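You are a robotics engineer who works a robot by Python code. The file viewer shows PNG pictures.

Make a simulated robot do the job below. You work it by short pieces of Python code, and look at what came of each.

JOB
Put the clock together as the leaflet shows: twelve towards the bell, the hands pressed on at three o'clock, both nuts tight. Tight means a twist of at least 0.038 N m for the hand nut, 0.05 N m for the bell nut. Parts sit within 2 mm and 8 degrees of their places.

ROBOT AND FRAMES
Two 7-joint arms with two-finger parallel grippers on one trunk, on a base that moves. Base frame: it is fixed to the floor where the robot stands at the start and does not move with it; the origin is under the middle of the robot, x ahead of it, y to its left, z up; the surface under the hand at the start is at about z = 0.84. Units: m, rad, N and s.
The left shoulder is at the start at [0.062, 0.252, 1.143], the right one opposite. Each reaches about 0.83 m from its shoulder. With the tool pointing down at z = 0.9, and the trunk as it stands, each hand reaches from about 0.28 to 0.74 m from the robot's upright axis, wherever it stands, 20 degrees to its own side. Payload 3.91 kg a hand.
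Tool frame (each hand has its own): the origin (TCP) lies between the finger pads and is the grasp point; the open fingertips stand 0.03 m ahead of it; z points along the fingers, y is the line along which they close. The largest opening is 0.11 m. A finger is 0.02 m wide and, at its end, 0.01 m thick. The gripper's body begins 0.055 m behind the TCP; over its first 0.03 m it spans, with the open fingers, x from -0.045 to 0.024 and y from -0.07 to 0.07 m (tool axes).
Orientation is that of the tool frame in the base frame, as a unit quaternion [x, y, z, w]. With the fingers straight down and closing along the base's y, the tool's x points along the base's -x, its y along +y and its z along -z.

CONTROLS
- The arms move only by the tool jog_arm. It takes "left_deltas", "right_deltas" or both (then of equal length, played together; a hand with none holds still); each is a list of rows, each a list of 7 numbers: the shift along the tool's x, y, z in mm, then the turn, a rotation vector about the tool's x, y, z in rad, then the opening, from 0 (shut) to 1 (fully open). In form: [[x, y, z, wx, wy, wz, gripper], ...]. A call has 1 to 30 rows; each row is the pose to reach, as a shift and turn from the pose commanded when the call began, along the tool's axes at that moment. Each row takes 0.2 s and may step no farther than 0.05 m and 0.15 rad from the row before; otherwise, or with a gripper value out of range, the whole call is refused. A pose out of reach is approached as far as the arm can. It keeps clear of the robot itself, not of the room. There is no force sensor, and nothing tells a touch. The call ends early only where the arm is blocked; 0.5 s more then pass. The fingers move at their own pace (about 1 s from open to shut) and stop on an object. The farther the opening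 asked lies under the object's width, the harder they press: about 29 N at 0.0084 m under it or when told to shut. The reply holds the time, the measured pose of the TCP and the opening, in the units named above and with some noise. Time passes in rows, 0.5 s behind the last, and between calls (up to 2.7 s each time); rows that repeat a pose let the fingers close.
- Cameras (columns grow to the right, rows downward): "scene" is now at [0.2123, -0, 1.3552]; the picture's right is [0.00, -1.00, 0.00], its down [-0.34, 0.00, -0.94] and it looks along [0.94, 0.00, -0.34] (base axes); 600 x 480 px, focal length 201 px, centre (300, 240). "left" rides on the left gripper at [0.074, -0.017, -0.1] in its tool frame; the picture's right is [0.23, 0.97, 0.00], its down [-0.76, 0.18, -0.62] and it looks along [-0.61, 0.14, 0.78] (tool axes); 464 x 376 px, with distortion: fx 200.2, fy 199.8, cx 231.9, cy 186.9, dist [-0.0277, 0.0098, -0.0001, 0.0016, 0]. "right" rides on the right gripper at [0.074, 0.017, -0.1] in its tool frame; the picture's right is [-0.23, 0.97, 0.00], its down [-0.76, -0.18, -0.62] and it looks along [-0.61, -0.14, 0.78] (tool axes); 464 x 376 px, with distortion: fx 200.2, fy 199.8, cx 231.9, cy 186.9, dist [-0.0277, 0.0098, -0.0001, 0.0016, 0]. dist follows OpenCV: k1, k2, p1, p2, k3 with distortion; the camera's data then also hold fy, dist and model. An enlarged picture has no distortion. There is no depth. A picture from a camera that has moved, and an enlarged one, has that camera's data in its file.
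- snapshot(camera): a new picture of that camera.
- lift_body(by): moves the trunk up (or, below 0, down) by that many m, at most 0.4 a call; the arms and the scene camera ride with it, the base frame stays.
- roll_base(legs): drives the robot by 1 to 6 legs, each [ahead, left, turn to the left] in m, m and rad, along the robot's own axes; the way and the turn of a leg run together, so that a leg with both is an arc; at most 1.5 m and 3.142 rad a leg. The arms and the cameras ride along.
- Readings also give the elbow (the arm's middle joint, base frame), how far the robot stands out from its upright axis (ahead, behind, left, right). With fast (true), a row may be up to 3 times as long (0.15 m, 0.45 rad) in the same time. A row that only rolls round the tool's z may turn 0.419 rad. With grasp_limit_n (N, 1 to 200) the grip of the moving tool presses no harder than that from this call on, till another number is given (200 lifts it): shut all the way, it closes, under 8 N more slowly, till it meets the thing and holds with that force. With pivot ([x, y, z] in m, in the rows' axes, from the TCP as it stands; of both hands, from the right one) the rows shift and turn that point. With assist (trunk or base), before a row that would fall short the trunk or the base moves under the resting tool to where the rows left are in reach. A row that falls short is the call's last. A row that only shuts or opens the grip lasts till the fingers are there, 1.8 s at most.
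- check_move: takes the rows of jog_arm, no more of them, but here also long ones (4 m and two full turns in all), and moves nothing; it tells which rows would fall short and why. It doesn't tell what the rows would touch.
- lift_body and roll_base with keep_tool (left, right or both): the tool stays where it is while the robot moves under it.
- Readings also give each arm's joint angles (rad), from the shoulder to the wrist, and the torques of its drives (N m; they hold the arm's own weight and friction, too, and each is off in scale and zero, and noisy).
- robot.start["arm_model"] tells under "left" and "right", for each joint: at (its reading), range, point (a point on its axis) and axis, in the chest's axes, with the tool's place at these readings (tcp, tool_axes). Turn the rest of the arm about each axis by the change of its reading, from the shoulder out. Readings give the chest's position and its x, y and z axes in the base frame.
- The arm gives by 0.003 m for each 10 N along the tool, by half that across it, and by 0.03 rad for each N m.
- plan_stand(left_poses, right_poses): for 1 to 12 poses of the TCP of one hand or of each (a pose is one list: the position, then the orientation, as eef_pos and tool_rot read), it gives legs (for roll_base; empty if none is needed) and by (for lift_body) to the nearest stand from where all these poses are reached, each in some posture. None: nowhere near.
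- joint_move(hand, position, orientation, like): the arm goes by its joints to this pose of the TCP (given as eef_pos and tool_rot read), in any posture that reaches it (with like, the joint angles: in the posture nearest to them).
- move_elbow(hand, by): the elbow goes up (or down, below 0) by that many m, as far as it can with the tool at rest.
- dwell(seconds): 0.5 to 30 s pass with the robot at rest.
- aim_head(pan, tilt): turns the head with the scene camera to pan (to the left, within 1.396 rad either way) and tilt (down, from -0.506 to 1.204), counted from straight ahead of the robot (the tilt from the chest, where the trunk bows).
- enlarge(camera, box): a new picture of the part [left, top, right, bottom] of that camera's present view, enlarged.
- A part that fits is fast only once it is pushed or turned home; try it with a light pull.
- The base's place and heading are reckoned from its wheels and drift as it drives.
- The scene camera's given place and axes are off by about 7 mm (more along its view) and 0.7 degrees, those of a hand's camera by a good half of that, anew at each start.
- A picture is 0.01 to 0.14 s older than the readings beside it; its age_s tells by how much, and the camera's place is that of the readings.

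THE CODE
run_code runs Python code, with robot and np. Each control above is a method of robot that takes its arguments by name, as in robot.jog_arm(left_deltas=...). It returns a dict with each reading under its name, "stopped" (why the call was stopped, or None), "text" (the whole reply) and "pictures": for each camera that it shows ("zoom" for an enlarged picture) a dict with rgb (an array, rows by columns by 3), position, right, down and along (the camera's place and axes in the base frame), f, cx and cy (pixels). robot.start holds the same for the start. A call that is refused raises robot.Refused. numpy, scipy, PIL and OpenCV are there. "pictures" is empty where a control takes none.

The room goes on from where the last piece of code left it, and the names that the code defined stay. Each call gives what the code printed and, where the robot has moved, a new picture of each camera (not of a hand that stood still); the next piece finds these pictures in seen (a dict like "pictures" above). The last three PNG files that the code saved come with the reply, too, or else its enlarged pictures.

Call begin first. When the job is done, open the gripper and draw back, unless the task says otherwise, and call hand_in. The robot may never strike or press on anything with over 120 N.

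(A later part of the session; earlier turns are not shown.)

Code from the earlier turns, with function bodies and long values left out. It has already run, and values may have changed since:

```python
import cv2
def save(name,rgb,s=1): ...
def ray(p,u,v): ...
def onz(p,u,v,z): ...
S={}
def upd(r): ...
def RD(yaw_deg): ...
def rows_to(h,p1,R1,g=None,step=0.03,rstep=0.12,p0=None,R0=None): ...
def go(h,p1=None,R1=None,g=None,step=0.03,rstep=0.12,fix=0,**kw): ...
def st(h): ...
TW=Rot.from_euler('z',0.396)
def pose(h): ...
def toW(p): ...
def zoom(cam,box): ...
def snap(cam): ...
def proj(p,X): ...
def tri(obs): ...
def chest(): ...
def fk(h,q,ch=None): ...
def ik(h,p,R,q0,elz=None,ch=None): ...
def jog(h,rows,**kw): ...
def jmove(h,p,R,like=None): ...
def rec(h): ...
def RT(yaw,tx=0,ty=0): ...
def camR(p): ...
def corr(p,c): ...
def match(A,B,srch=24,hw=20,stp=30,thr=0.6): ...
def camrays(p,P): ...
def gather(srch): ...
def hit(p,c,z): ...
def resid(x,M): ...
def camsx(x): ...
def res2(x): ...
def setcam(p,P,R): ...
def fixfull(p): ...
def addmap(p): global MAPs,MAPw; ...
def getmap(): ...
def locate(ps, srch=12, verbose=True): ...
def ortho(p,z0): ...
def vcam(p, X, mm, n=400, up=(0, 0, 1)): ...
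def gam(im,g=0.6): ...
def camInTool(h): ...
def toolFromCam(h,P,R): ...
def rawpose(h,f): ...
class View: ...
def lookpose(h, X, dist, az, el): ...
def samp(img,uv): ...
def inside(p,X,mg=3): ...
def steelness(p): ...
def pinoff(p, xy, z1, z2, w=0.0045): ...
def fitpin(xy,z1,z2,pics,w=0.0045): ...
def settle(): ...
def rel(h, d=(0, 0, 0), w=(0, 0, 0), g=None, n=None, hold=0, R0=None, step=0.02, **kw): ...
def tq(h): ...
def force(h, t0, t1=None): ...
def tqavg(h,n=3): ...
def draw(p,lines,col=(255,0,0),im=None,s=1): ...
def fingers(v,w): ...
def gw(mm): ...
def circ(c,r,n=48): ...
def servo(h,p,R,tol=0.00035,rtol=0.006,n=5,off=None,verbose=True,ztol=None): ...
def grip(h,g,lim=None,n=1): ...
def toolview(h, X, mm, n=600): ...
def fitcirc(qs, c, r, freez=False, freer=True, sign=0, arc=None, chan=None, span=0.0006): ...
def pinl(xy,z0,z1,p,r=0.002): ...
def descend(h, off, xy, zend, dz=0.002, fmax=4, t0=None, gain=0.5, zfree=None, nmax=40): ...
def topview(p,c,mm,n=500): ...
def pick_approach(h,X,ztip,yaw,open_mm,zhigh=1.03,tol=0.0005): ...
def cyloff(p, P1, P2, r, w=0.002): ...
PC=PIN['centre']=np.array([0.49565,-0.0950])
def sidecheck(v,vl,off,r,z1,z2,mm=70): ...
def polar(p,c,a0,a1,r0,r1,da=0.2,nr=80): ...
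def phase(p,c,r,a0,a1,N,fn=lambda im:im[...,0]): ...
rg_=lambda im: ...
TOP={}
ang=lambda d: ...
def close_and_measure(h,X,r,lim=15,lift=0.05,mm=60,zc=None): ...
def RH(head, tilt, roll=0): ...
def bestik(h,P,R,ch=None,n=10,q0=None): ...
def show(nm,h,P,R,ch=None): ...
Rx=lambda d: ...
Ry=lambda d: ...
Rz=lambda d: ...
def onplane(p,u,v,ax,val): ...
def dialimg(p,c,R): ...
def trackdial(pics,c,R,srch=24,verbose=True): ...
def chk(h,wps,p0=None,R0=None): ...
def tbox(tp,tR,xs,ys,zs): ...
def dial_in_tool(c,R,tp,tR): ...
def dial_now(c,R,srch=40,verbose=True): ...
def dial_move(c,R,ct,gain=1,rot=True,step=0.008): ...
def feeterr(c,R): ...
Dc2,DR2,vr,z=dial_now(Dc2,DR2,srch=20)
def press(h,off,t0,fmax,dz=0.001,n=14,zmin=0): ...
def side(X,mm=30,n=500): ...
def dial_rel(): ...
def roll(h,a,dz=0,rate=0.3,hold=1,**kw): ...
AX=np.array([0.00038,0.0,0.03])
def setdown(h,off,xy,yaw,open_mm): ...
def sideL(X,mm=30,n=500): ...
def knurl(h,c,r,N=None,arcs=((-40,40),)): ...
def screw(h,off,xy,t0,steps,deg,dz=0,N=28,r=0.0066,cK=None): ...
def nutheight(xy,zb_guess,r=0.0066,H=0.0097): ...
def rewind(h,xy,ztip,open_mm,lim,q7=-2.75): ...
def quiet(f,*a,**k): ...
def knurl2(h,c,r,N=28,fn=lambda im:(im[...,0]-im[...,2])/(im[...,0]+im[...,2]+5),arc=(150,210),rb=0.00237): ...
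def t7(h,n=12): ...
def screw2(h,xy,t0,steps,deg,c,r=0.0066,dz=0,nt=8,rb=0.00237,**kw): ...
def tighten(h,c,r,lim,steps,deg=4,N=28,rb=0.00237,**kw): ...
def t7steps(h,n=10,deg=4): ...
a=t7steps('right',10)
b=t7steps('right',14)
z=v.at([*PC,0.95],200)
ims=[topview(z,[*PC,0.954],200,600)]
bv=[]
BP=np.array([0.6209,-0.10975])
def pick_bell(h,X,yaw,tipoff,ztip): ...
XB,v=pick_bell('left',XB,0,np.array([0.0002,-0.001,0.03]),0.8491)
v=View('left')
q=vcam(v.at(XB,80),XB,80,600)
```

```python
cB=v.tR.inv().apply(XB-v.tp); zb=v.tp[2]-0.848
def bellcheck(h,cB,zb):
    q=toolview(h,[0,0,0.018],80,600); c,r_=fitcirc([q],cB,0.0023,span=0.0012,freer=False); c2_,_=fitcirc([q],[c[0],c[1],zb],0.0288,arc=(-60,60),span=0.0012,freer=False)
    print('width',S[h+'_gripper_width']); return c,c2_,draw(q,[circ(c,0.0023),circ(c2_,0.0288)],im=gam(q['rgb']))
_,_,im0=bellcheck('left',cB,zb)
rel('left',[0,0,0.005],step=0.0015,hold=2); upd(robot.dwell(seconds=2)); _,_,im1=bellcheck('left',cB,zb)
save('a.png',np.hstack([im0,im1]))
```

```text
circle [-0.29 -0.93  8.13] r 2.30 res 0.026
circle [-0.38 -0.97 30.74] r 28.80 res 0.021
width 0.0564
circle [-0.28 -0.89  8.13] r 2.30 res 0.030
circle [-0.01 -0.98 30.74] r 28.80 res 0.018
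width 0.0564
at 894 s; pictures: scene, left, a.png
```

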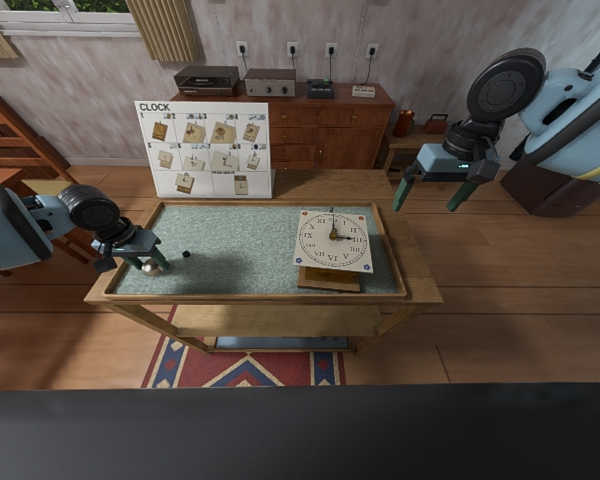

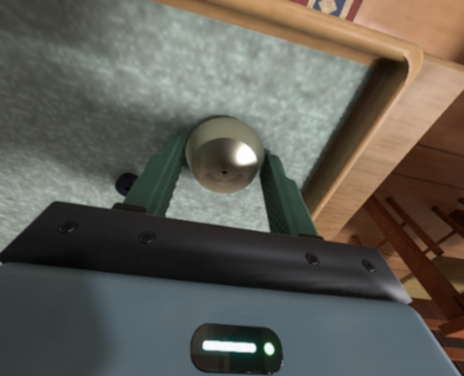

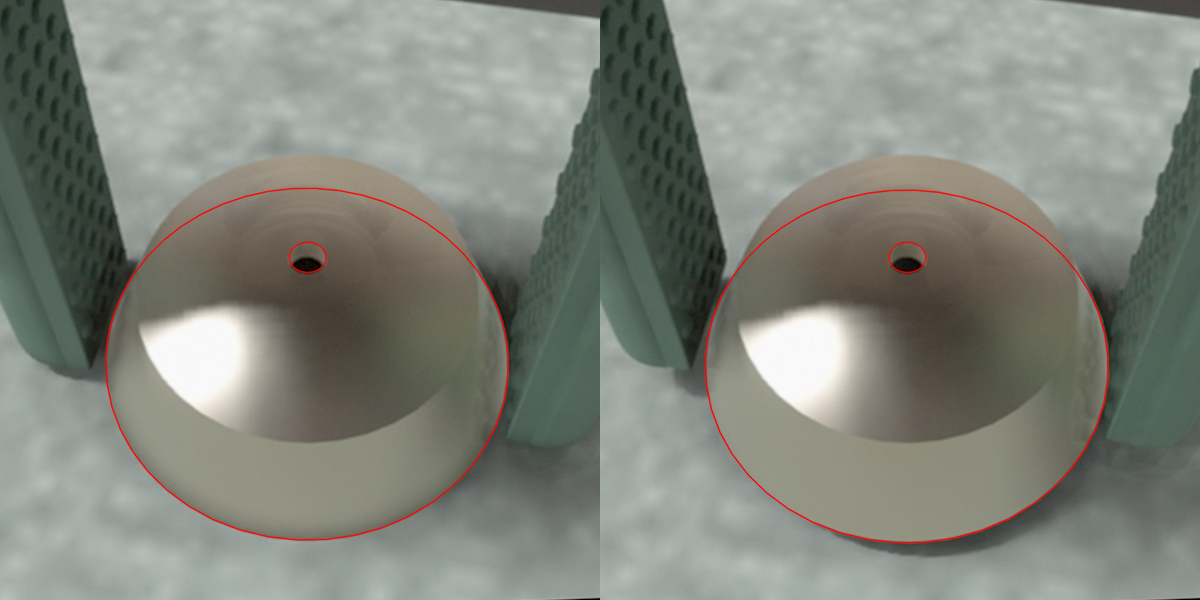

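```python
rel('left',[0,0,0.014],step=0.004); rel('left',[-0.003,-0.10,0],step=0.008); bellcheck('left',cB,zb)
rel('left',[0.005,-0.15,0],step=0.008); c_,c2_,im1=bellcheck('left',cB,zb)
Xp=setdown('left',np.array([c_[0],c_[1],zb]),[0.473,0.134],0,72); print(Xp)
rel('left',[0,0,0.035],step=0.008); rel('left',[0,0,0.05])
TOP['bnut']=np.array([0.51395,0.31295,0.8576])
r=go('left',[0.5,0.3,0.96],RD(0),g=gw(34))
v=pick_approach('left',TOP['bnut'],0.8505,0,34,zhigh=0.95)
vp,c2,r2,zb2,q=close_and_measure('left',TOP['bnut'],0.0022,lim=12,lift=0.04,mm=50)
save('a.png',np.hstack([im1,cv2.resize(draw(q,[circ(c2,r2),circ(c2,0.01)],im=gam(q['rgb'])),(600,600))]))
```

```text
circle [ 0.2  -0.97  8.13] r 2.30 res 0.032
circle [-0.09 -0.98 30.74] r 28.80 res 0.023
width 0.0564
circle [ 0.16 -0.97  8.13] r 2.30 res 0.032
circle [-0.09 -0.99 30.74] r 28.80 res 0.017
width 0.0564
servo left tcp [0.4737 0.1352 0.8885] 
 [[ 0.02 -1.71 -9.22 -4.12 -1.36  1.35]
 [-0.48 -0.31  0.29 -3.57 -1.42  0.74]]
z 0.8544 e [0.41 0.26] F [-0.7  0.3  0.3] w 0.0564
z 0.8511 e [0.57 0.54] F [-0.5  0.4 -0.3] w 0.0564
z 0.8497 e [-0.01  0.5 ] F [-0.5  0.4  0.4] w 0.0564
z 0.8495 e [0.08 0.39] F [-0.1  0.2 -0.7] w 0.0564
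z 0.8481 e [0.05 0.39] F [ 0.1  0.2 -0. ] w 0.0564
z 0.8480 e [0.13 0.36] F [-0.5  0.7  3. ] w 0.0564
force
width 0.0722
[0.4731 0.1344 0.848 ]
left p [0.5147 0.3127 0.9032] yaw 0.09 z [ 0.0055  0.0031 -1.    ] w 0.0335 q [2.009, 0.915, -1.864, 1.688, 1.557, -1.306, 0.773] t 914.5
servo left tcp [0.5134 0.313  0.8954] 
 [[-0.55  1.27 -8.27 -4.34  4.71  0.42]
 [-0.22 -0.02 -0.41 -4.45 -1.97 -7.64]
 [-0.33 -0.1  -0.53  4.78 -3.02 -0.33]
 [ 0.59 -0.02  0.22 -1.86  3.43  0.29]]
z 0.8596 e [-0.24 -0.03] F [-0.4  0.1  0.1] w 0.0335
z 0.8540 e [-0.12 -1.08] F [-0.5 -0.5  0.4] w 0.0335
z 0.8502 e [-0.24  0.27] F [-0.8 -0.3  0.1] w 0.0335
tcp [0.5137 0.3132 0.8802] rot err [ 0.7416 -1.5423  0.154 ]
width 0.0194
  loc n=254 res=0.51 corr [-0.68 -1.25  1.46  0.06 -0.21 -0.29]
pred [-0.0002 -0.0003  0.0222] 0.03177378086944338
width 0.0194
circle [-0.14 -0.98 22.17] r 2.38 res 0.023
at 922 s; pictures: scene, left, a.png
```

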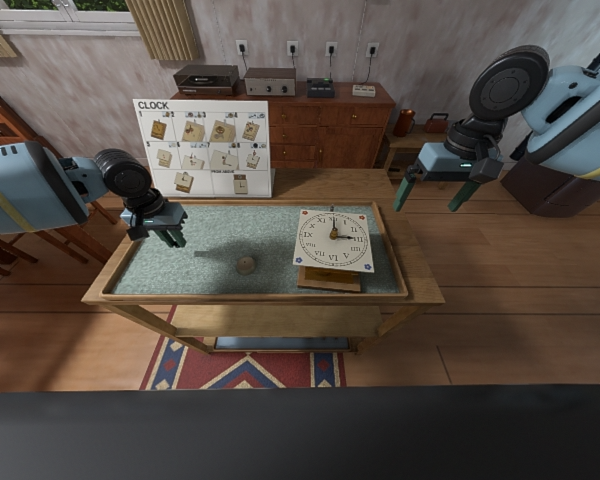

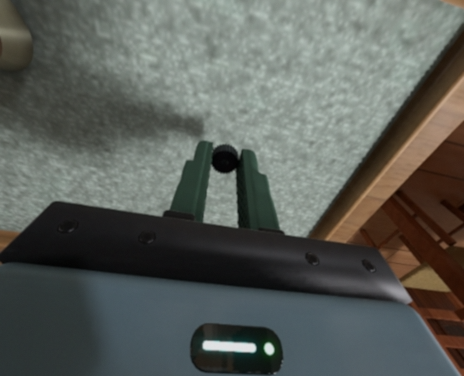

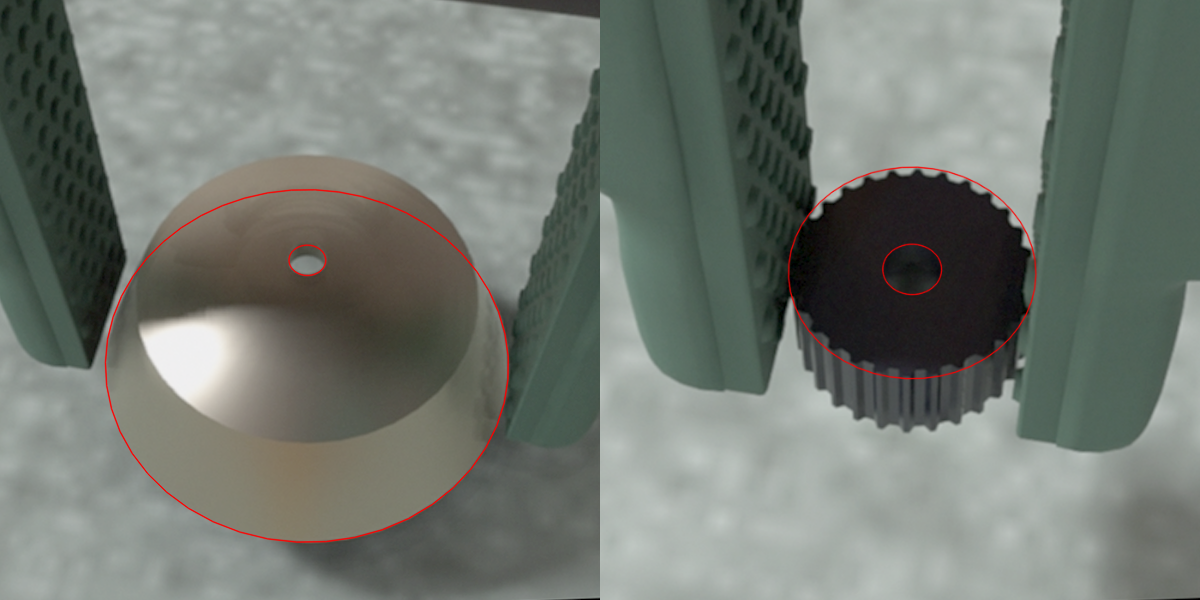

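```python
r=go('left',[0.55,0.25,0.94],RD(0)); r=go('left',[0.55,0.10,0.94],RD(0)); r=go('left',[0.55,0.10,0.895],RD(0),step=0.012)
XN=setdown('left',np.array([c2[0],c2[1],zb2]),[0.55,0.10],0,34); print(XN)
rel('left',[0,0,0.03],step=0.008); rel('left',[0,0.05,0.1]); r=go('left',[0.48,0.36,1.06],RD(-30),g=1)
r=go('right',[0.48,-0.1,1.07],RD(0)); r=go('right',[0.473,0.134,1.05],RD(0),g=gw(72))
XB=np.array([Xp[0],Xp[1],0.8706])
XB,v=pick_bell('right',XB,0,np.array([0.0003,0.0001,0.03]),0.8485)
grip('right',0,12); settle(); v=View('right'); cB=v.tR.inv().apply(XB-v.tp); zb=v.tp[2]-0.848; print(cB,zb)
_,_,im0=bellcheck('right',cB,zb)
rel('right',[0,0,0.006],step=0.0015,hold=2); upd(robot.dwell(seconds=3)); _,_,im1=bellcheck('right',cB,zb)
save('a.png',np.hstack([im0,im1]))
```

```text
servo left tcp [0.5497 0.1014 0.8904] 
 [[ 0.87  0.81 -5.42 -1.13  0.96  0.81]
 [ 0.08 -0.46 -0.65 -0.28  1.7   0.31]]
z 0.8547 e [0.17 0.21] F [-0.3  0.   0.1] w 0.0194
z 0.8512 e [0.13 0.22] F [-0.4  0.2  0.4] w 0.0194
z 0.8503 e [0.11 0.21] F [-0.5  0.1  0.5] w 0.0194
z 0.8493 e [0.15 0.19] F [-0.3  0.4  0.2] w 0.0194
z 0.8488 e [0.08 0.17] F [ 0.4 -0.1 -0.5] w 0.0194
z 0.8480 e [1.07 0.25] F [0.2 0.1 1.2] w 0.0194
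z 0.8480 e [0.96 0.19] F [1.6 0.3 3.8] w 0.0194
force
width 0.0344
[0.551  0.1002 0.848 ]
  loc n=357 res=0.36 corr [-0.96 -0.06  0.69  0.05  0.89  1.03]
circle [472.57 134.56 870.6 ] r 1.50 res 0.080
servo right tcp [0.4735 0.1347 0.9009] 
 [[  0.09  -0.01 -14.52  -7.06   0.32  -7.71]
 [ -0.64  -0.2    1.11   2.28  -0.59   1.97]]
z 0.8661 e [-0.34 -0.07] F [-0.2 -0.3  1.2] w 0.0717
z 0.8600 e [-0.43  0.63] F [ 0.  -0.4  0.6] w 0.0717
z 0.8543 e [ 0.33 -0.06] F [-0.1 -0.2  0.5] w 0.0717
z 0.8506 e [ 0.53 -0.39] F [ 0.1 -0.7  0.4] w 0.0717
servo right tcp [0.4724 0.1344 0.8783] 
 [[-0.53  0.39 -2.08  1.71  0.45  1.29]
 [ 0.52 -0.81 -0.03  1.67  0.41  0.88]
 [ 0.66  0.05  0.23  1.94  0.2   0.85]
 [-0.67  0.49  0.06  1.83  0.76  1.32]
 [ 0.36 -0.69  0.09  1.93  0.52  0.88]
 [ 0.52  0.15  0.23  1.84 -0.09  0.84]]
[ 0.3107 -0.3636 -0.7618]
width 0.0566
  loc n=236 res=0.44 corr [-0.4   0.69  0.83  0.22 -0.04 -1.12]
[-0.      0.0005  0.0078] 0.03040985231641402
circle [-1.02  0.03  7.81] r 2.30 res 0.021
circle [-1.06  0.07 30.41] r 28.80 res 0.026
width 0.0564
circle [-0.97  0.09  7.81] r 2.30 res 0.024
circle [-0.79  0.16 30.41] r 28.80 res 0.028
width 0.0564
at 956 s; pictures: scene, right, left, a.png
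```

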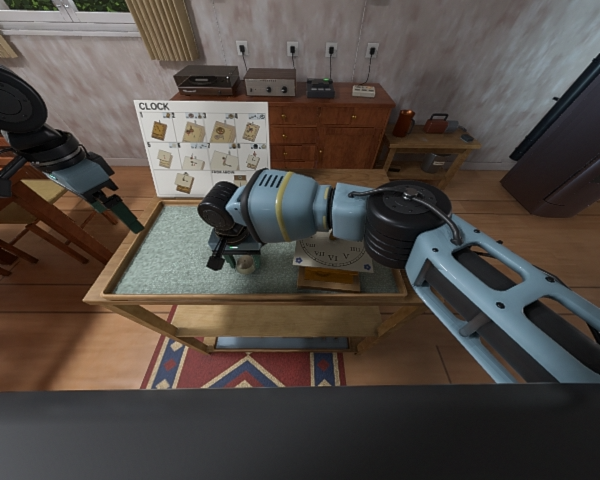

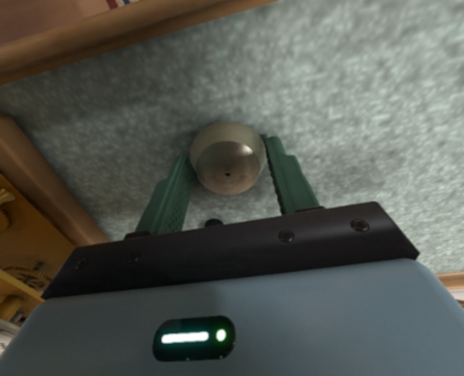

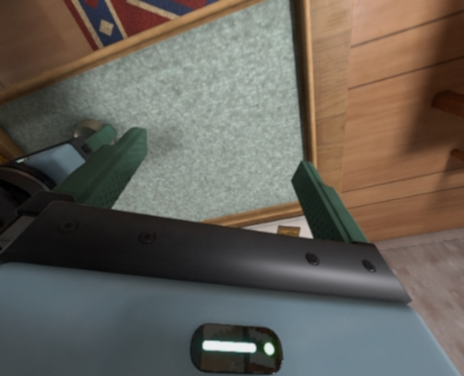

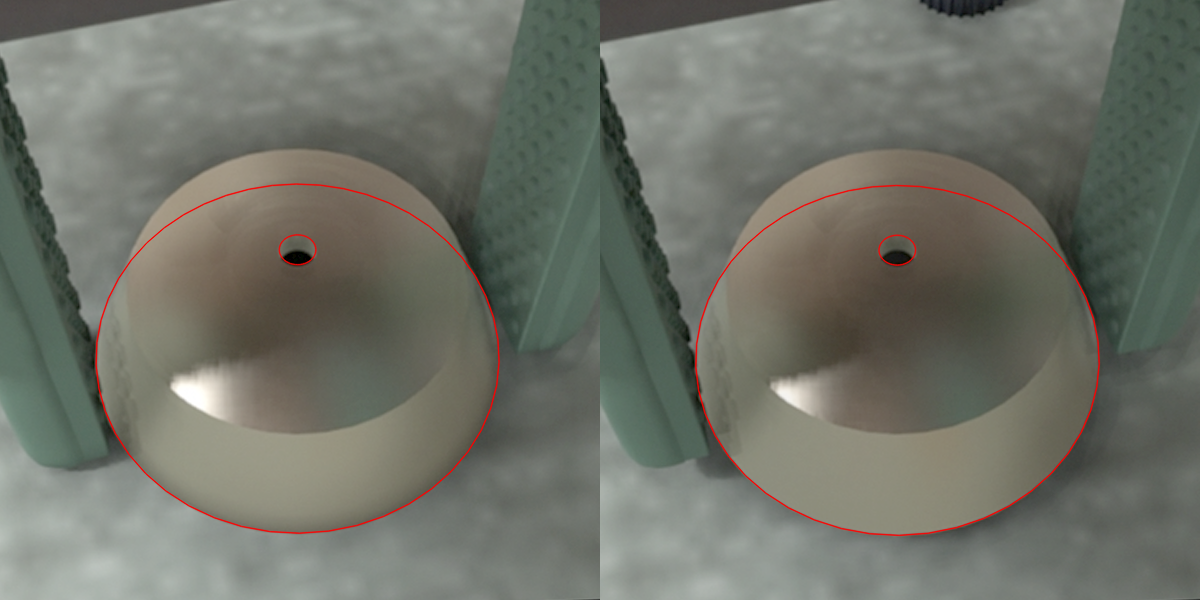

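```python
r=go('right',[0.48,0.12,1.02],RD(0),step=0.008); bellcheck('right',cB,zb)
r=go('right',[0.58,0.0,1.02],RD(-4),step=0.008); r=go('right',[*BP,1.02],RD(-7),step=0.008); r=go('right',[*BP,0.985],RD(-7),step=0.006); st('right')
p,R=lookpose('left',[*BP,0.935],0.34,-72,70); print(p); r=go('left',p,R)
c_,c2_,im1=bellcheck('right',cB,zb)
OFF=np.array([c_[0],c_[1],c_[2]+0.0025])  # underside of the bell's bore
v=servo('right',[*BP,0.966],RD(-7),off=OFF,tol=0.001,ztol=0.002,n=3)
v,t0=descend('right',OFF,BP,0.949,dz=0.005,gain=0.6,fmax=2.5)
v=servo('right',[*BP,0.948],RD(-7),off=OFF,tol=0.0004,ztol=0.001,n=5)
c_,c2_,im1=bellcheck('right',cB,zb)
B=v.tp+v.tR.apply(OFF); q=sideL(np.r_[BP,0.93],90,600)
save('a.png',np.hstack([im1,draw(q,pinl(BP,0.88,0.92,q,0.005)+[circ(B+[0,0,0.0025],0.0023),circ(v.tp+v.tR.apply(c2_),0.0288)],im=gam(q['rgb']))]))
```

```text
circle [-0.49  0.19  7.81] r 2.30 res 0.029
circle [-0.93  0.26 30.41] r 28.80 res 0.028
width 0.0564
right p [ 0.6201 -0.1109  0.9847] yaw -6.86 z [-0.0023  0.0017 -1.    ] w 0.0564 q [2.012, 0.255, -1.628, 1.045, 1.627, -1.546, 0.909] t 969.3
[0.5639 0.0789 1.0333]
circle [-0.55  0.22  7.81] r 2.30 res 0.034
circle [-0.73  0.16 30.41] r 28.80 res 0.024
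width 0.0564
servo right tcp [ 0.62   -0.11    0.9759] 
 [[ 0.62 -0.18 -9.21 -1.31 -1.83 -1.66]
 [ 0.34  0.05  0.46 -1.04 -1.4  -1.28]]
z 0.9615 e [-0.29 -0.21] F [-0.6 -0.2  0.7] w 0.0564
z 0.9562 e [-0.13 -0.14] F [-0.6 -0.5  1.2] w 0.0564
z 0.9518 e [ 0.02 -0.06] F [-1.  -0.5  1.9] w 0.0564
z 0.9483 e [ 0.1  -0.05] F [-0.6 -0.2  0.9] w 0.0564
servo right tcp [ 0.6204 -0.11    0.9586] 
 [[-0.09  0.03 -0.29 -1.36 -1.69 -1.44]]
circle [-0.55  0.21  7.81] r 2.30 res 0.030
circle [-0.76  0.19 30.41] r 28.80 res 0.026
width 0.0564
at 976 s; pictures: scene, right, left, a.png
```

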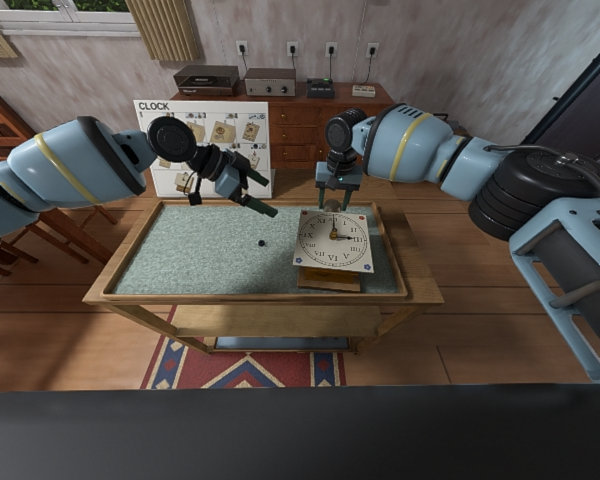

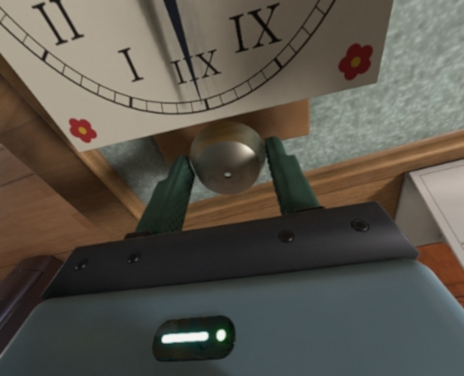

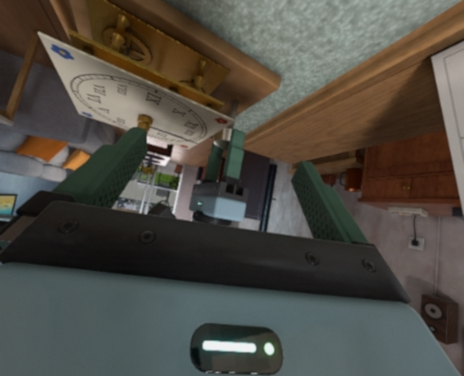

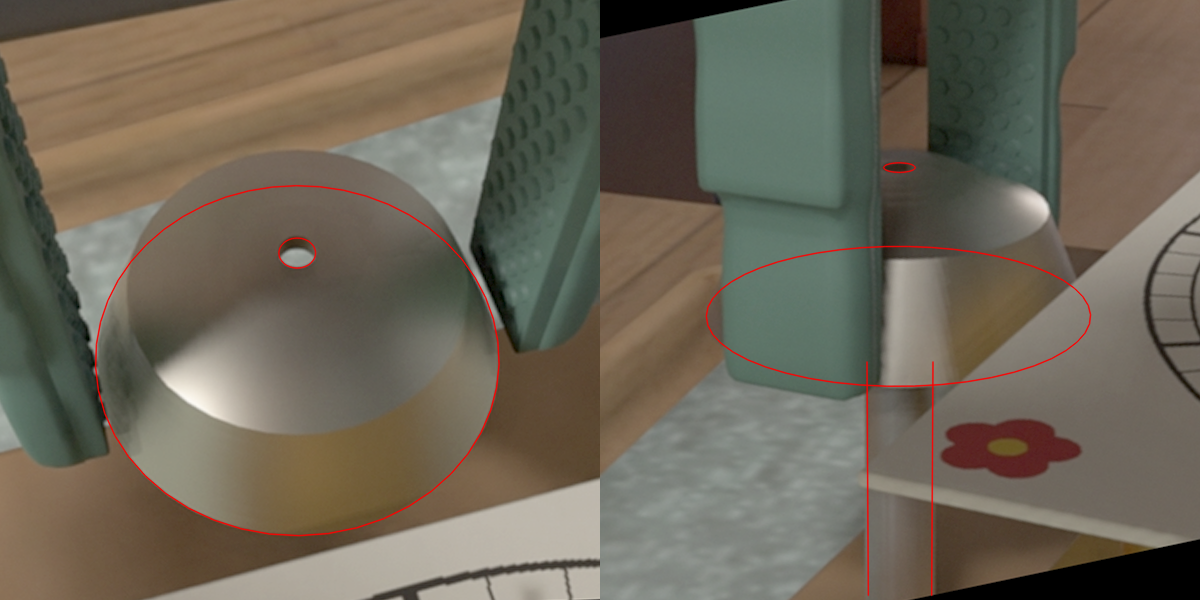

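```python
t0=tqavg('right')
v,t0=descend('right',OFF,BP,0.940,dz=0.0012,zfree=0.9435,gain=0.4,t0=t0,fmax=2.5)
_,_,im0=bellcheck('right',cB,zb)
v,t0=descend('right',OFF,BP,0.928,dz=0.0012,zfree=1,t0=t0,fmax=2.5)
_,_,im1=bellcheck('right',cB,zb)
q=sideL(np.r_[BP,0.93],90,600)
save('a.png',np.hstack([im0,im1,gam(q['rgb'])]))
```

```text
z 0.9470 e [0.25 0.56] F [ 0.6  0.1 -0.4] w 0.0564
z 0.9463 e [0.23 0.26] F [-0.2 -0.4  0.5] w 0.0564
z 0.9447 e [0.36 0.11] F [-0.3 -0.6  0.9] w 0.0564
z 0.9440 e [0.46 0.03] F [-0.4 -0.2  1.6] w 0.0564
z 0.9425 e [-0.63  0.08] F [-0.2  0.   0.6] w 0.0564
z 0.9410 e [-0.51 -0.21] F [-0.2 -0.5  0.7] w 0.0564
z 0.9405 e [-0.45 -0.14] F [-0.2 -0.3  0.5] w 0.0564
z 0.9399 e [-0.3  -0.21] F [-0.6 -0.2  1.6] w 0.0564
circle [-0.75  0.2   7.81] r 2.30 res 0.034
circle [-0.72  0.19 30.41] r 28.80 res 0.004
width 0.0564
z 0.9381 e [-0.22 -0.26] F [ 0.2 -0.1  0.2] w 0.0564
z 0.9372 e [-0.22 -0.25] F [-0.3  0.1  0.7] w 0.0564
z 0.9358 e [-0.08 -0.33] F [-0.4 -0.1  0.5] w 0.0564
z 0.9353 e [-0.06 -0.31] F [ 0.1 -0.3  1. ] w 0.0564
z 0.9336 e [ 0.06 -0.3 ] F [ 0.2 -0.  -0. ] w 0.0564
z 0.9323 e [-0.85 -0.22] F [0.8 0.4 0.7] w 0.0564
z 0.9318 e [-0.61 -0.28] F [ 0.4 -0.5  2.1] w 0.0564
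z 0.9317 e [-0.56 -0.27] F [ 0.4 -0.7  5.5] w 0.0564
force
circle [-0.66  0.24  7.81] r 2.30 res 0.035
circle [-0.66  0.22 30.41] r 28.80 res 0.005
width 0.0564
at 985 s; pictures: scene, right, a.png
```

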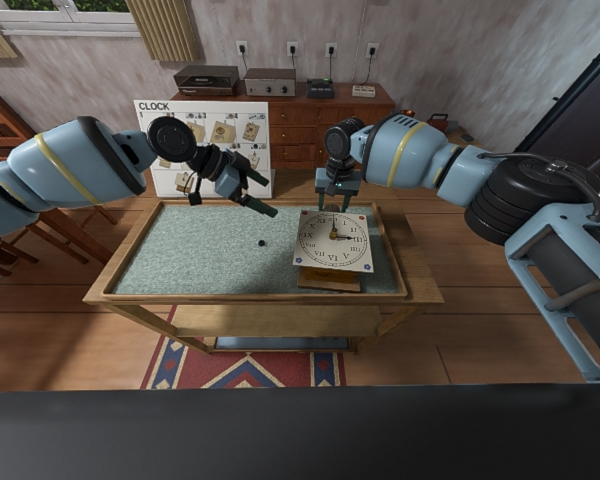

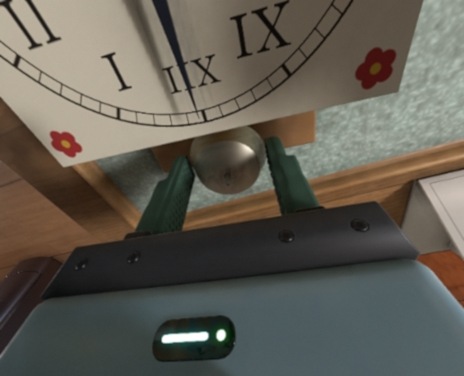

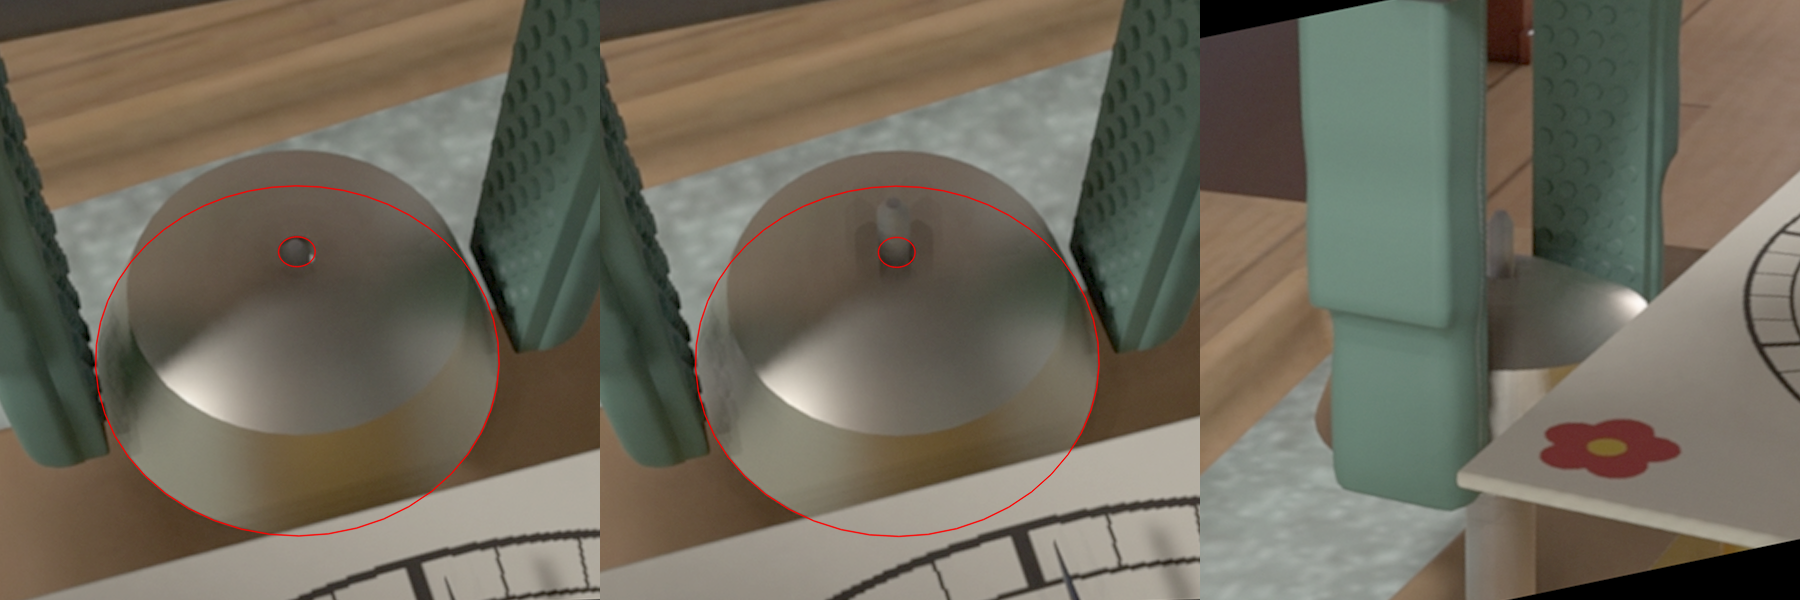

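```python
rel('right',[0,0,0.002],hold=1); grip('right',gw(70),n=2); rel('right',[0,0,0.04],step=0.008); rel('right',[0,0,0.06])
imb=sideL(np.r_[BP,0.93],90,600)
r=go('left',[0.5,0.3,1.08],RD(-60))
r=go('right',[0.56,0.0,1.05],RD(0),g=gw(32)); r=go('right',[XN[0],XN[1],1.0],RD(0)); r=go('right',[XN[0],XN[1],0.90],RD(0),step=0.02); settle()
v=View('right'); Xt=np.r_[XN[:2],0.8576]; q=vcam(v.at(Xt,50),Xt,50,600); Xt,_=fitcirc([q],Xt,0.0023,span=0.001)
v=servo('right',[*Xt[:2],0.864],RD(0),off=AX,tol=0.001,ztol=0.002,n=3,rtol=0.004); t0=tqavg('right')
v,_=descend('right',AX,Xt[:2],0.852,dz=0.006,t0=t0,gain=0.7,fmax=3)
v=servo('right',[*Xt[:2],0.8507],RD(0),off=AX,tol=0.00035,ztol=0.0005,n=7,rtol=0.006)
vp,c2,r2,zb,q=close_and_measure('right',Xt,0.0023,lim=10,mm=50)
save('a.png',np.hstack([gam(imb['rgb']),cv2.resize(draw(q,[circ(c2,r2),circ(c2,0.0098)],im=gam(q['rgb'])),(600,600))]))
```

```text
width 0.0703
  loc n=378 res=0.28 corr [-0.53  0.1  -0.1   0.16  0.48 -0.3 ]
circle [550.77 100.1  857.6 ] r 2.44 res 0.005
servo right tcp [0.551  0.0999 0.8941] 
 [[ 0.89  1.45 -6.98  0.4  -1.84 -4.13]
 [ 0.2   0.25 -0.13  0.36 -2.06 -3.15]]
z 0.8588 e [0.39 1.03] F [-0.3 -0.1  1.1] w 0.0325
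z 0.8523 e [ 0.44 -0.41] F [ 0.3 -0.2 -0.8] w 0.0325
z 0.8520 e [-0.34  0.45] F [-0.2 -0.1  0.5] w 0.0325
servo right tcp [0.5514 0.0999 0.8805] 
 [[ 0.34 -0.45 -1.32  0.34 -1.41  4.4 ]
 [-0.23  0.31 -0.13  0.45 -1.69  4.59]
 [-0.17  0.21  0.18  0.54 -1.55  4.34]]
width 0.0195
  loc n=296 res=0.28 corr [-0.28 -1.12  0.78  1.19 -1.1  -1.04]
pred [0.0005 0.0001 0.0229] 0.0325003562158529
width 0.0195
circle [ 0.56  0.14 22.9 ] r 2.38 res 0.023
at 1005 s; pictures: scene, right, left, a.png
```

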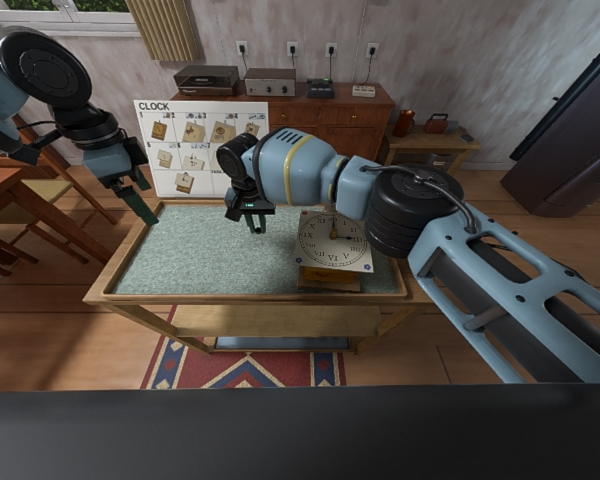

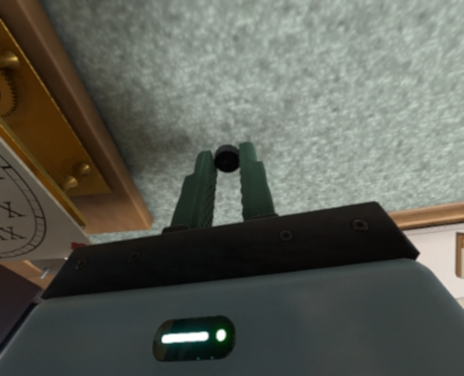

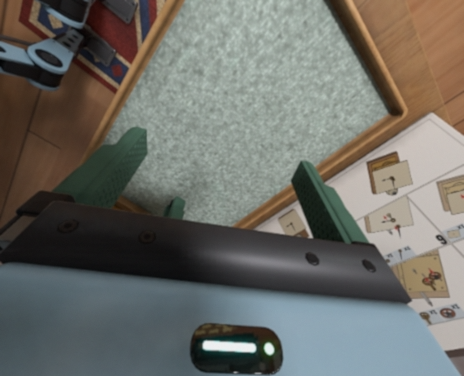

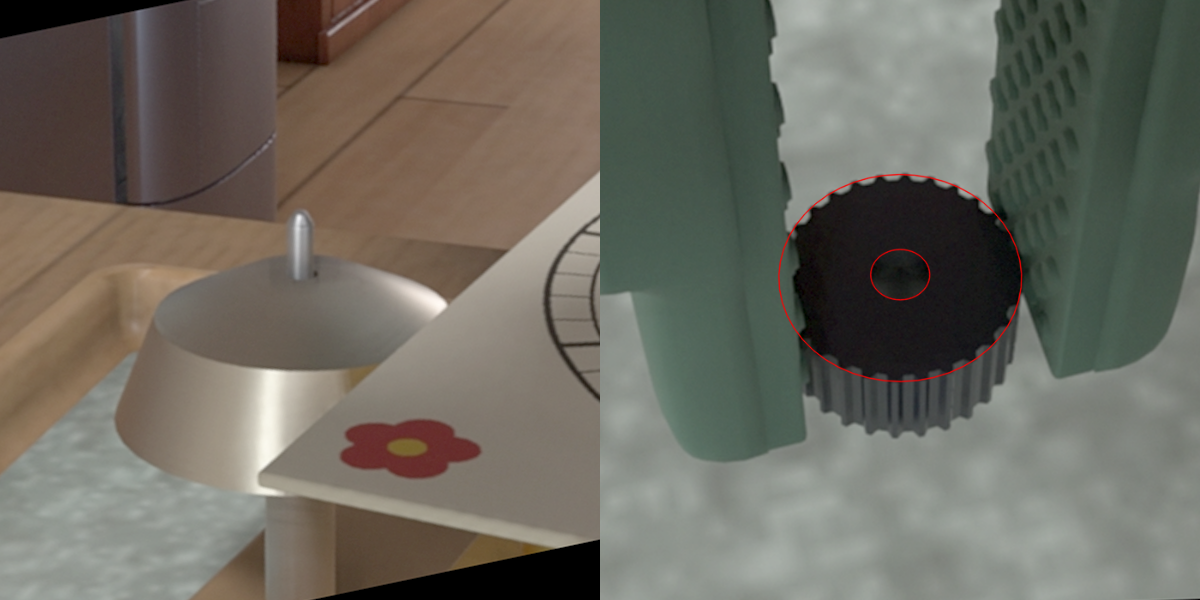

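```python
OFF=np.array([c2[0],c2[1],zb]); YAW=200
r=go('right',[0.55,0.05,1.04],RD(0)); r=go('right',[*BP,1.04],RD(90)); r=go('right',[*BP,1.04],RD(YAW)); st('right'); print(TW.apply(S['right_elbow']))
p,R=lookpose('left',[*BP,0.94],0.36,-72,70); r=go('left',p,R)
r=go('right',[*BP,0.99],RD(YAW),step=0.012)
v=servo('right',[*BP,0.948],RD(YAW),off=OFF,tol=0.0004,n=5,ztol=0.001,rtol=0.005)
B=v.tp+v.tR.apply(OFF); q=sideL(B,40,600)
t0=tqavg('right')
v,t0=descend('right',OFF,BP,0.934,dz=0.001,zfree=0.943,gain=0.4,t0=t0,fmax=2.5)
q2=toolview('right',[0,0,0.03],40)
save('a.png',np.hstack([draw(q,[circ(B,0.0098)]+pinl(BP,0.935,0.9445,q),im=gam(q['rgb'])),draw(q2,[circ(c2,r2)],im=gam(q2['rgb']))]))
```

```text
right p [ 0.6184 -0.1093  1.039 ] yaw -159.83 z [-0.0011 -0.0026 -1.    ] w 0.0195 q [2.063, 0.25, -1.536, 1.037, 1.613, -1.663, -2.707] t 1013.3
[ 0.383  -0.3071  1.2009]
servo right tcp [ 0.6204 -0.1094  0.9806] 
 [[ 0.28 -0.12 -8.94  1.92  0.09 -1.25]
 [ 0.66 -0.2   0.1   2.26 -0.88 -0.79]
 [-0.09 -0.34 -0.05  2.03  0.06 -1.32]]
z 0.9472 e [0.26 0.34] F [-0.1 -0.4  0.4] w 0.0195
z 0.9459 e [-0.45 -0.45] F [ 0.4  0.1 -0.4] w 0.0195
z 0.9452 e [-0.29  0.28] F [ 0.1 -0.5  0.1] w 0.0195
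z 0.9445 e [-0.28  0.31] F [-0.7 -0.3  0.1] w 0.0195
z 0.9435 e [0.53 0.1 ] F [-0.4 -0.5  0.1] w 0.0195
z 0.9429 e [-0.13  0.22] F [0.1 0.  0.4] w 0.0195
z 0.9419 e [0.07 0.18] F [ 0.1 -0.2  0.4] w 0.0195
z 0.9406 e [-0.03  0.02] F [-0.2 -0.3  0.4] w 0.0195
z 0.9393 e [-0.1   0.03] F [-0.4 -0.3  0.7] w 0.0195
z 0.9381 e [-0.09 -0.01] F [-0.2 -0.2  0.3] w 0.0195
z 0.9379 e [-0.02 -0.06] F [ 0.2  0.  -0.3] w 0.0195
z 0.9373 e [-0.04  0.03] F [-0.6 -0.4  2.5] w 0.0195
z 0.9373 e [-0.04  0.03] F [ 0.1 -0.7  3.6] w 0.0195
force
at 1026 s; pictures: scene, right, left, a.png
```

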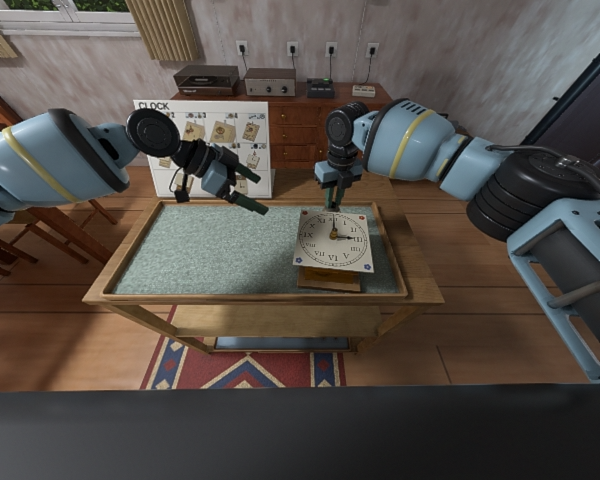

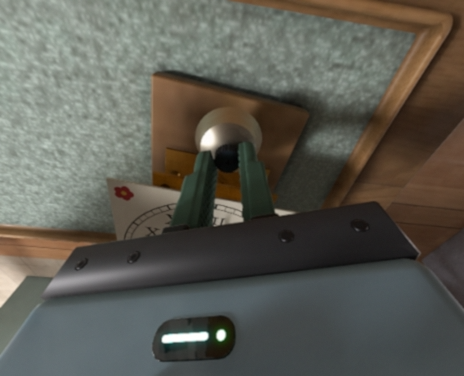

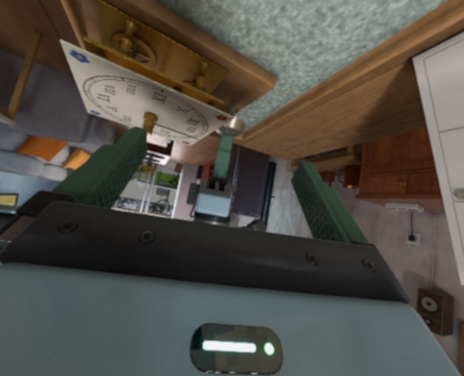

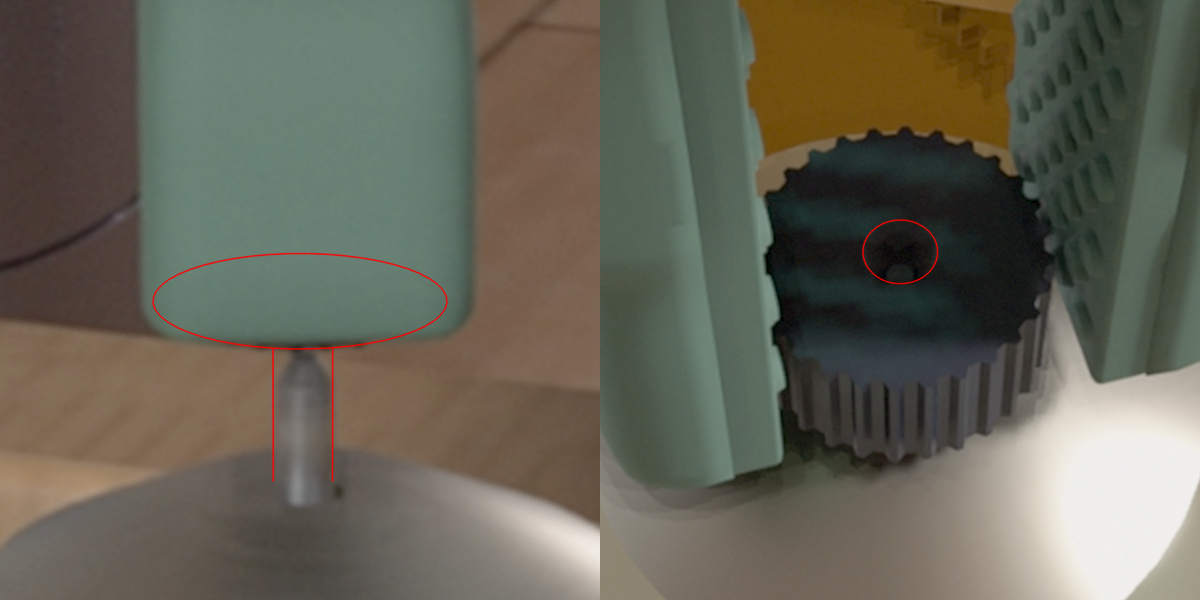

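```python
def knurl2(h,c,r,N=28,fn=lambda im:-np.log(im.mean(2)+10),arc=(150,210),rb=None):
    q=toolview(h,c,r*2000*1.8,500)
    im,a=polar(q,c,*arc,r-0.0005,r+0.0005,nr=11); g=fn(im.astype(float)).mean(0); g=g-np.polyval(np.polyfit(a,g,2),a); g*=np.hanning(len(g))
    f=(g*np.exp(1j*N*a)).sum(); return np.degrees(np.angle(f))/N,abs(f),c,q
def stroke(h,xy,t0,c,steps=5,dz=0.00014,q7end=2.72):
    a=(q7end-S[h+'_joint angles'][6])/steps; print('start knurl %.1f'%knurl2(h,c,0.0095)[0])
    for i in range(steps):
        roll(h,a,dz=dz,rate=0.16,hold=0); t=tq(h)[6]; F=force(h,t0); ph,am,_,q=knurl2(h,c,0.0095); v=View(h,verbose=False); B=v.tp+v.tR.apply(c+[0,0,0.0096])
        print('q7 %.2f z %.4f'%(S[h+'_joint angles'][6],B[2]),'e',((B[:2]-xy)*1000).round(2),'F',F.round(1),'t7',t,'knurl %.1f (%.0f)'%(ph,am))
    return q
rel('right',[0,0,0.0005])
q=stroke('right',BP,t0,c2)
Xq=np.r_[BP,0.938]; qs=sideL(Xq,36,500)
save('a.png',np.hstack([gam(q['rgb']),gam(qs['rgb'])]))
```

```text
start knurl 4.6
q7 -1.62 z 0.9370 e [-0.04  0.01] F [ 0.1 -0.   2.5] t7 0.08 knurl 1.8 (5)
q7 -0.53 z 0.9369 e [-0.12  0.14] F [ 0.9 -0.2  2.7] t7 0.05 knurl 4.0 (15)
q7 0.54 z 0.9363 e [-0.08  0.03] F [ 0.6 -0.6  2.4] t7 0.05 knurl 2.5 (25)
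q7 1.64 z 0.9361 e [-0.    0.06] F [ 0.5 -0.4  2.9] t7 0.06 knurl 1.7 (18)
q7 2.72 z 0.9359 e [-0.03  0.22] F [0.4 0.2 0.7] t7 0.11 knurl 1.3 (12)
at 1035 s; pictures: scene, right, a.png
```

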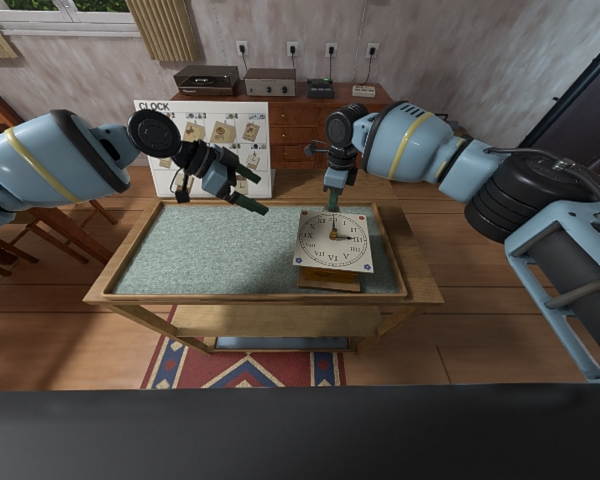

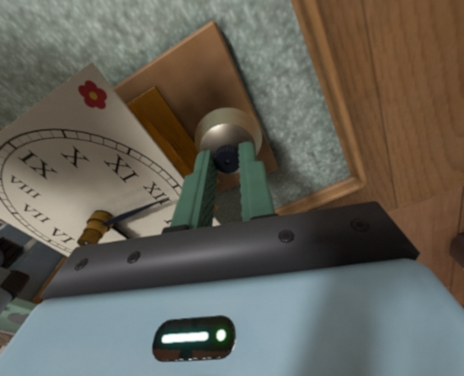

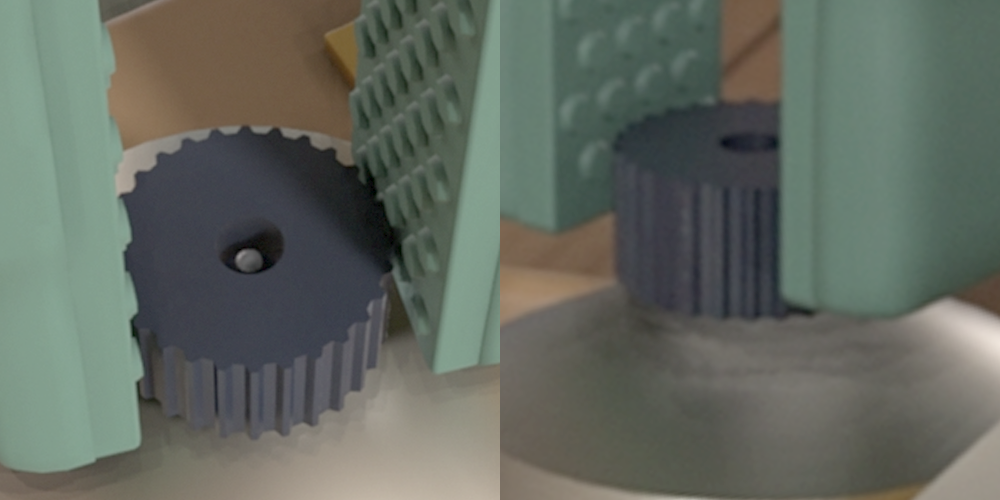

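```python
ims=[gam(qs['rgb'])]; ztop=0.9462
for k in range(3):
    t0,v=rewind('right',BP,ztop-0.0096+0.0028,28,10)
    cN=v.tR.inv().apply(np.r_[BP,ztop]-v.tp); print(cN*1000)
    q=stroke('right',BP,t0,cN); ztop-=0.0006
    ims.append(gam(sideL(Xq,36,500)['rgb']))
save('a.png',np.hstack([x[:,60:400] for x in ims]))
```

```text
width 0.0282
regrip err [-0.19 -0.02  0.04] elbow 1.167
width 0.0194
[ 0.5685  0.209  23.1715]
start knurl 5.0
q7 -1.65 z 0.9365 e [-0.09 -0.05] F [-0.4  0.1  0. ] t7 0.11 knurl 5.1 (6)
q7 -0.56 z 0.9364 e [-0.19  0.02] F [-3.6 -0.3  1.1] t7 0.1 knurl 3.8 (16)
q7 0.53 z 0.9363 e [-0.07  0.09] F [-3.1 -0.7 -0.2] t7 0.15 knurl 3.7 (20)
q7 1.62 z 0.9362 e [0.14 0.09] F [-0.  -0.3  0.5] t7 0.05 knurl 3.5 (27)
q7 2.72 z 0.9360 e [0.04 0.13] F [ 0.1 -0.4  0.1] t7 0.04 knurl 3.3 (21)
width 0.0281
regrip err [-0.38 -0.02  0.28] elbow 1.168
width 0.0193
[ 0.6162  0.1735 23.6892]
start knurl -5.6
q7 -1.65 z 0.9359 e [-0.    0.05] F [0.  0.5 0.7] t7 0.07 knurl -5.6 (13)
q7 -0.55 z 0.9357 e [-0.08  0.18] F [0.6 0.9 0.3] t7 0.09 knurl -5.4 (18)
q7 0.54 z 0.9355 e [0.08 0.06] F [-0.2  0.2  0.6] t7 0.08 knurl -5.4 (19)
q7 1.63 z 0.9355 e [0.16 0.02] F [0.4 0.3 0.4] t7 0.01 knurl -5.4 (27)
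q7 2.72 z 0.9353 e [0.01 0.14] F [-0.2  0.1  0.4] t7 0.09 knurl -5.4 (21)
width 0.0283
regrip err [0.16 0.54 0.53] elbow 1.165
width 0.0192
[-0.2178  0.1373 23.9165]
start knurl -1.0
q7 -1.66 z 0.9353 e [-0.06  0.09] F [-0.  -0.7  1.4] t7 0.1 knurl -1.4 (12)
q7 -0.56 z 0.9353 e [-0.    0.25] F [ 0.1 -2.9  1.1] t7 0.08 knurl -1.6 (19)
q7 0.53 z 0.9350 e [0.2  0.06] F [-2.8 -2.1  0.8] t7 0.13 knurl -1.5 (18)
q7 1.63 z 0.9349 e [ 0.37 -0.22] F [ 0.4 -0.4  2.5] t7 0.14 knurl -1.8 (24)
q7 2.72 z 0.9346 e [-0.12 -0.11] F [0.  2.1 0.4] t7 0.04 knurl -1.8 (20)
at 1090 s; pictures: scene, a.png
```

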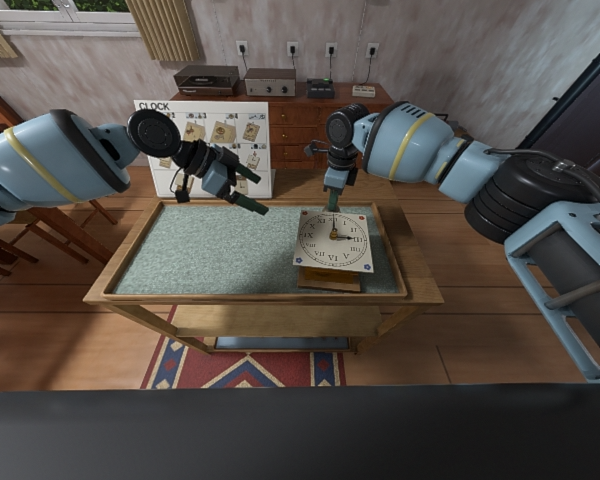

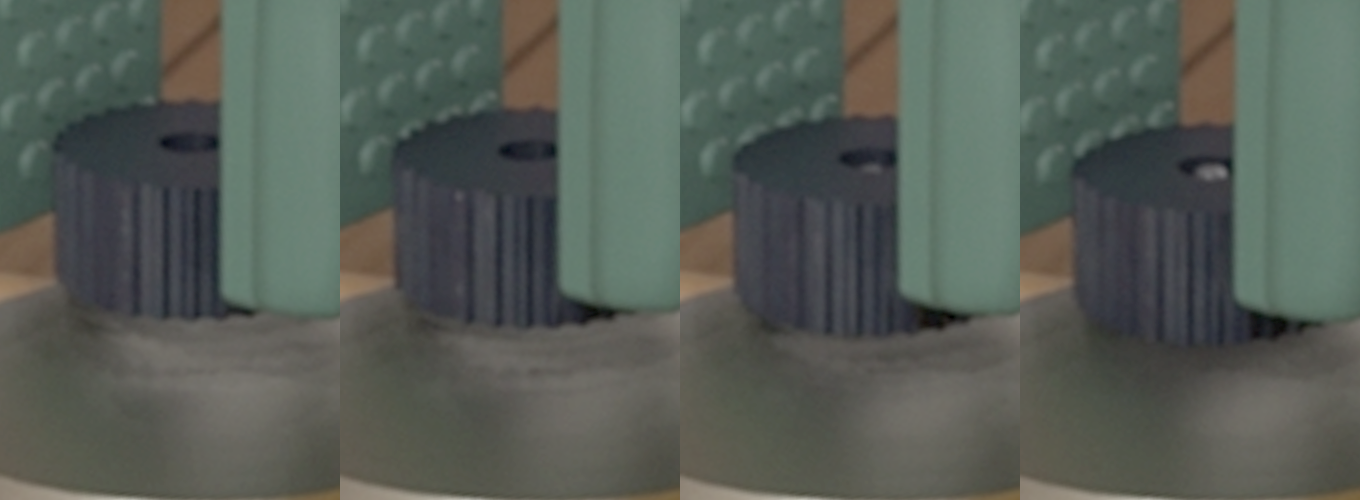

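```python
import inspect
print(st('right'))
print(BP, ztop)
```

```text
right p [ 0.6237 -0.109   0.967 ] yaw -110.64 z [ 0.0013  0.0043 -1.    ] w 0.0192 q [1.946, 0.253, -1.557, 1.037, 1.545, -1.555, 2.716] t 1090.2
None
[ 0.6209 -0.1098] 0.9443999999999999
at 1090 s; pictures: none, as the robot has not moved
```

```python
t0,v=rewind('right',BP,ztop-0.0096+0.0028+0.030-0.030,28,10) if False else (None,None)
v=View('right',verbose=False); print(v.tp, v.tR.apply([0,0,1]), cN, v.tp+v.tR.apply(cN), AX)
```

```text
[ 0.6207 -0.1098  0.9682] [ 0.0017  0.0044 -1.    ] [-0.0002  0.0001  0.0239] [ 0.6208 -0.1099  0.9442] [0.0004 0.     0.03  ]
at 1090 s; pictures: 3167_zoom.png
```

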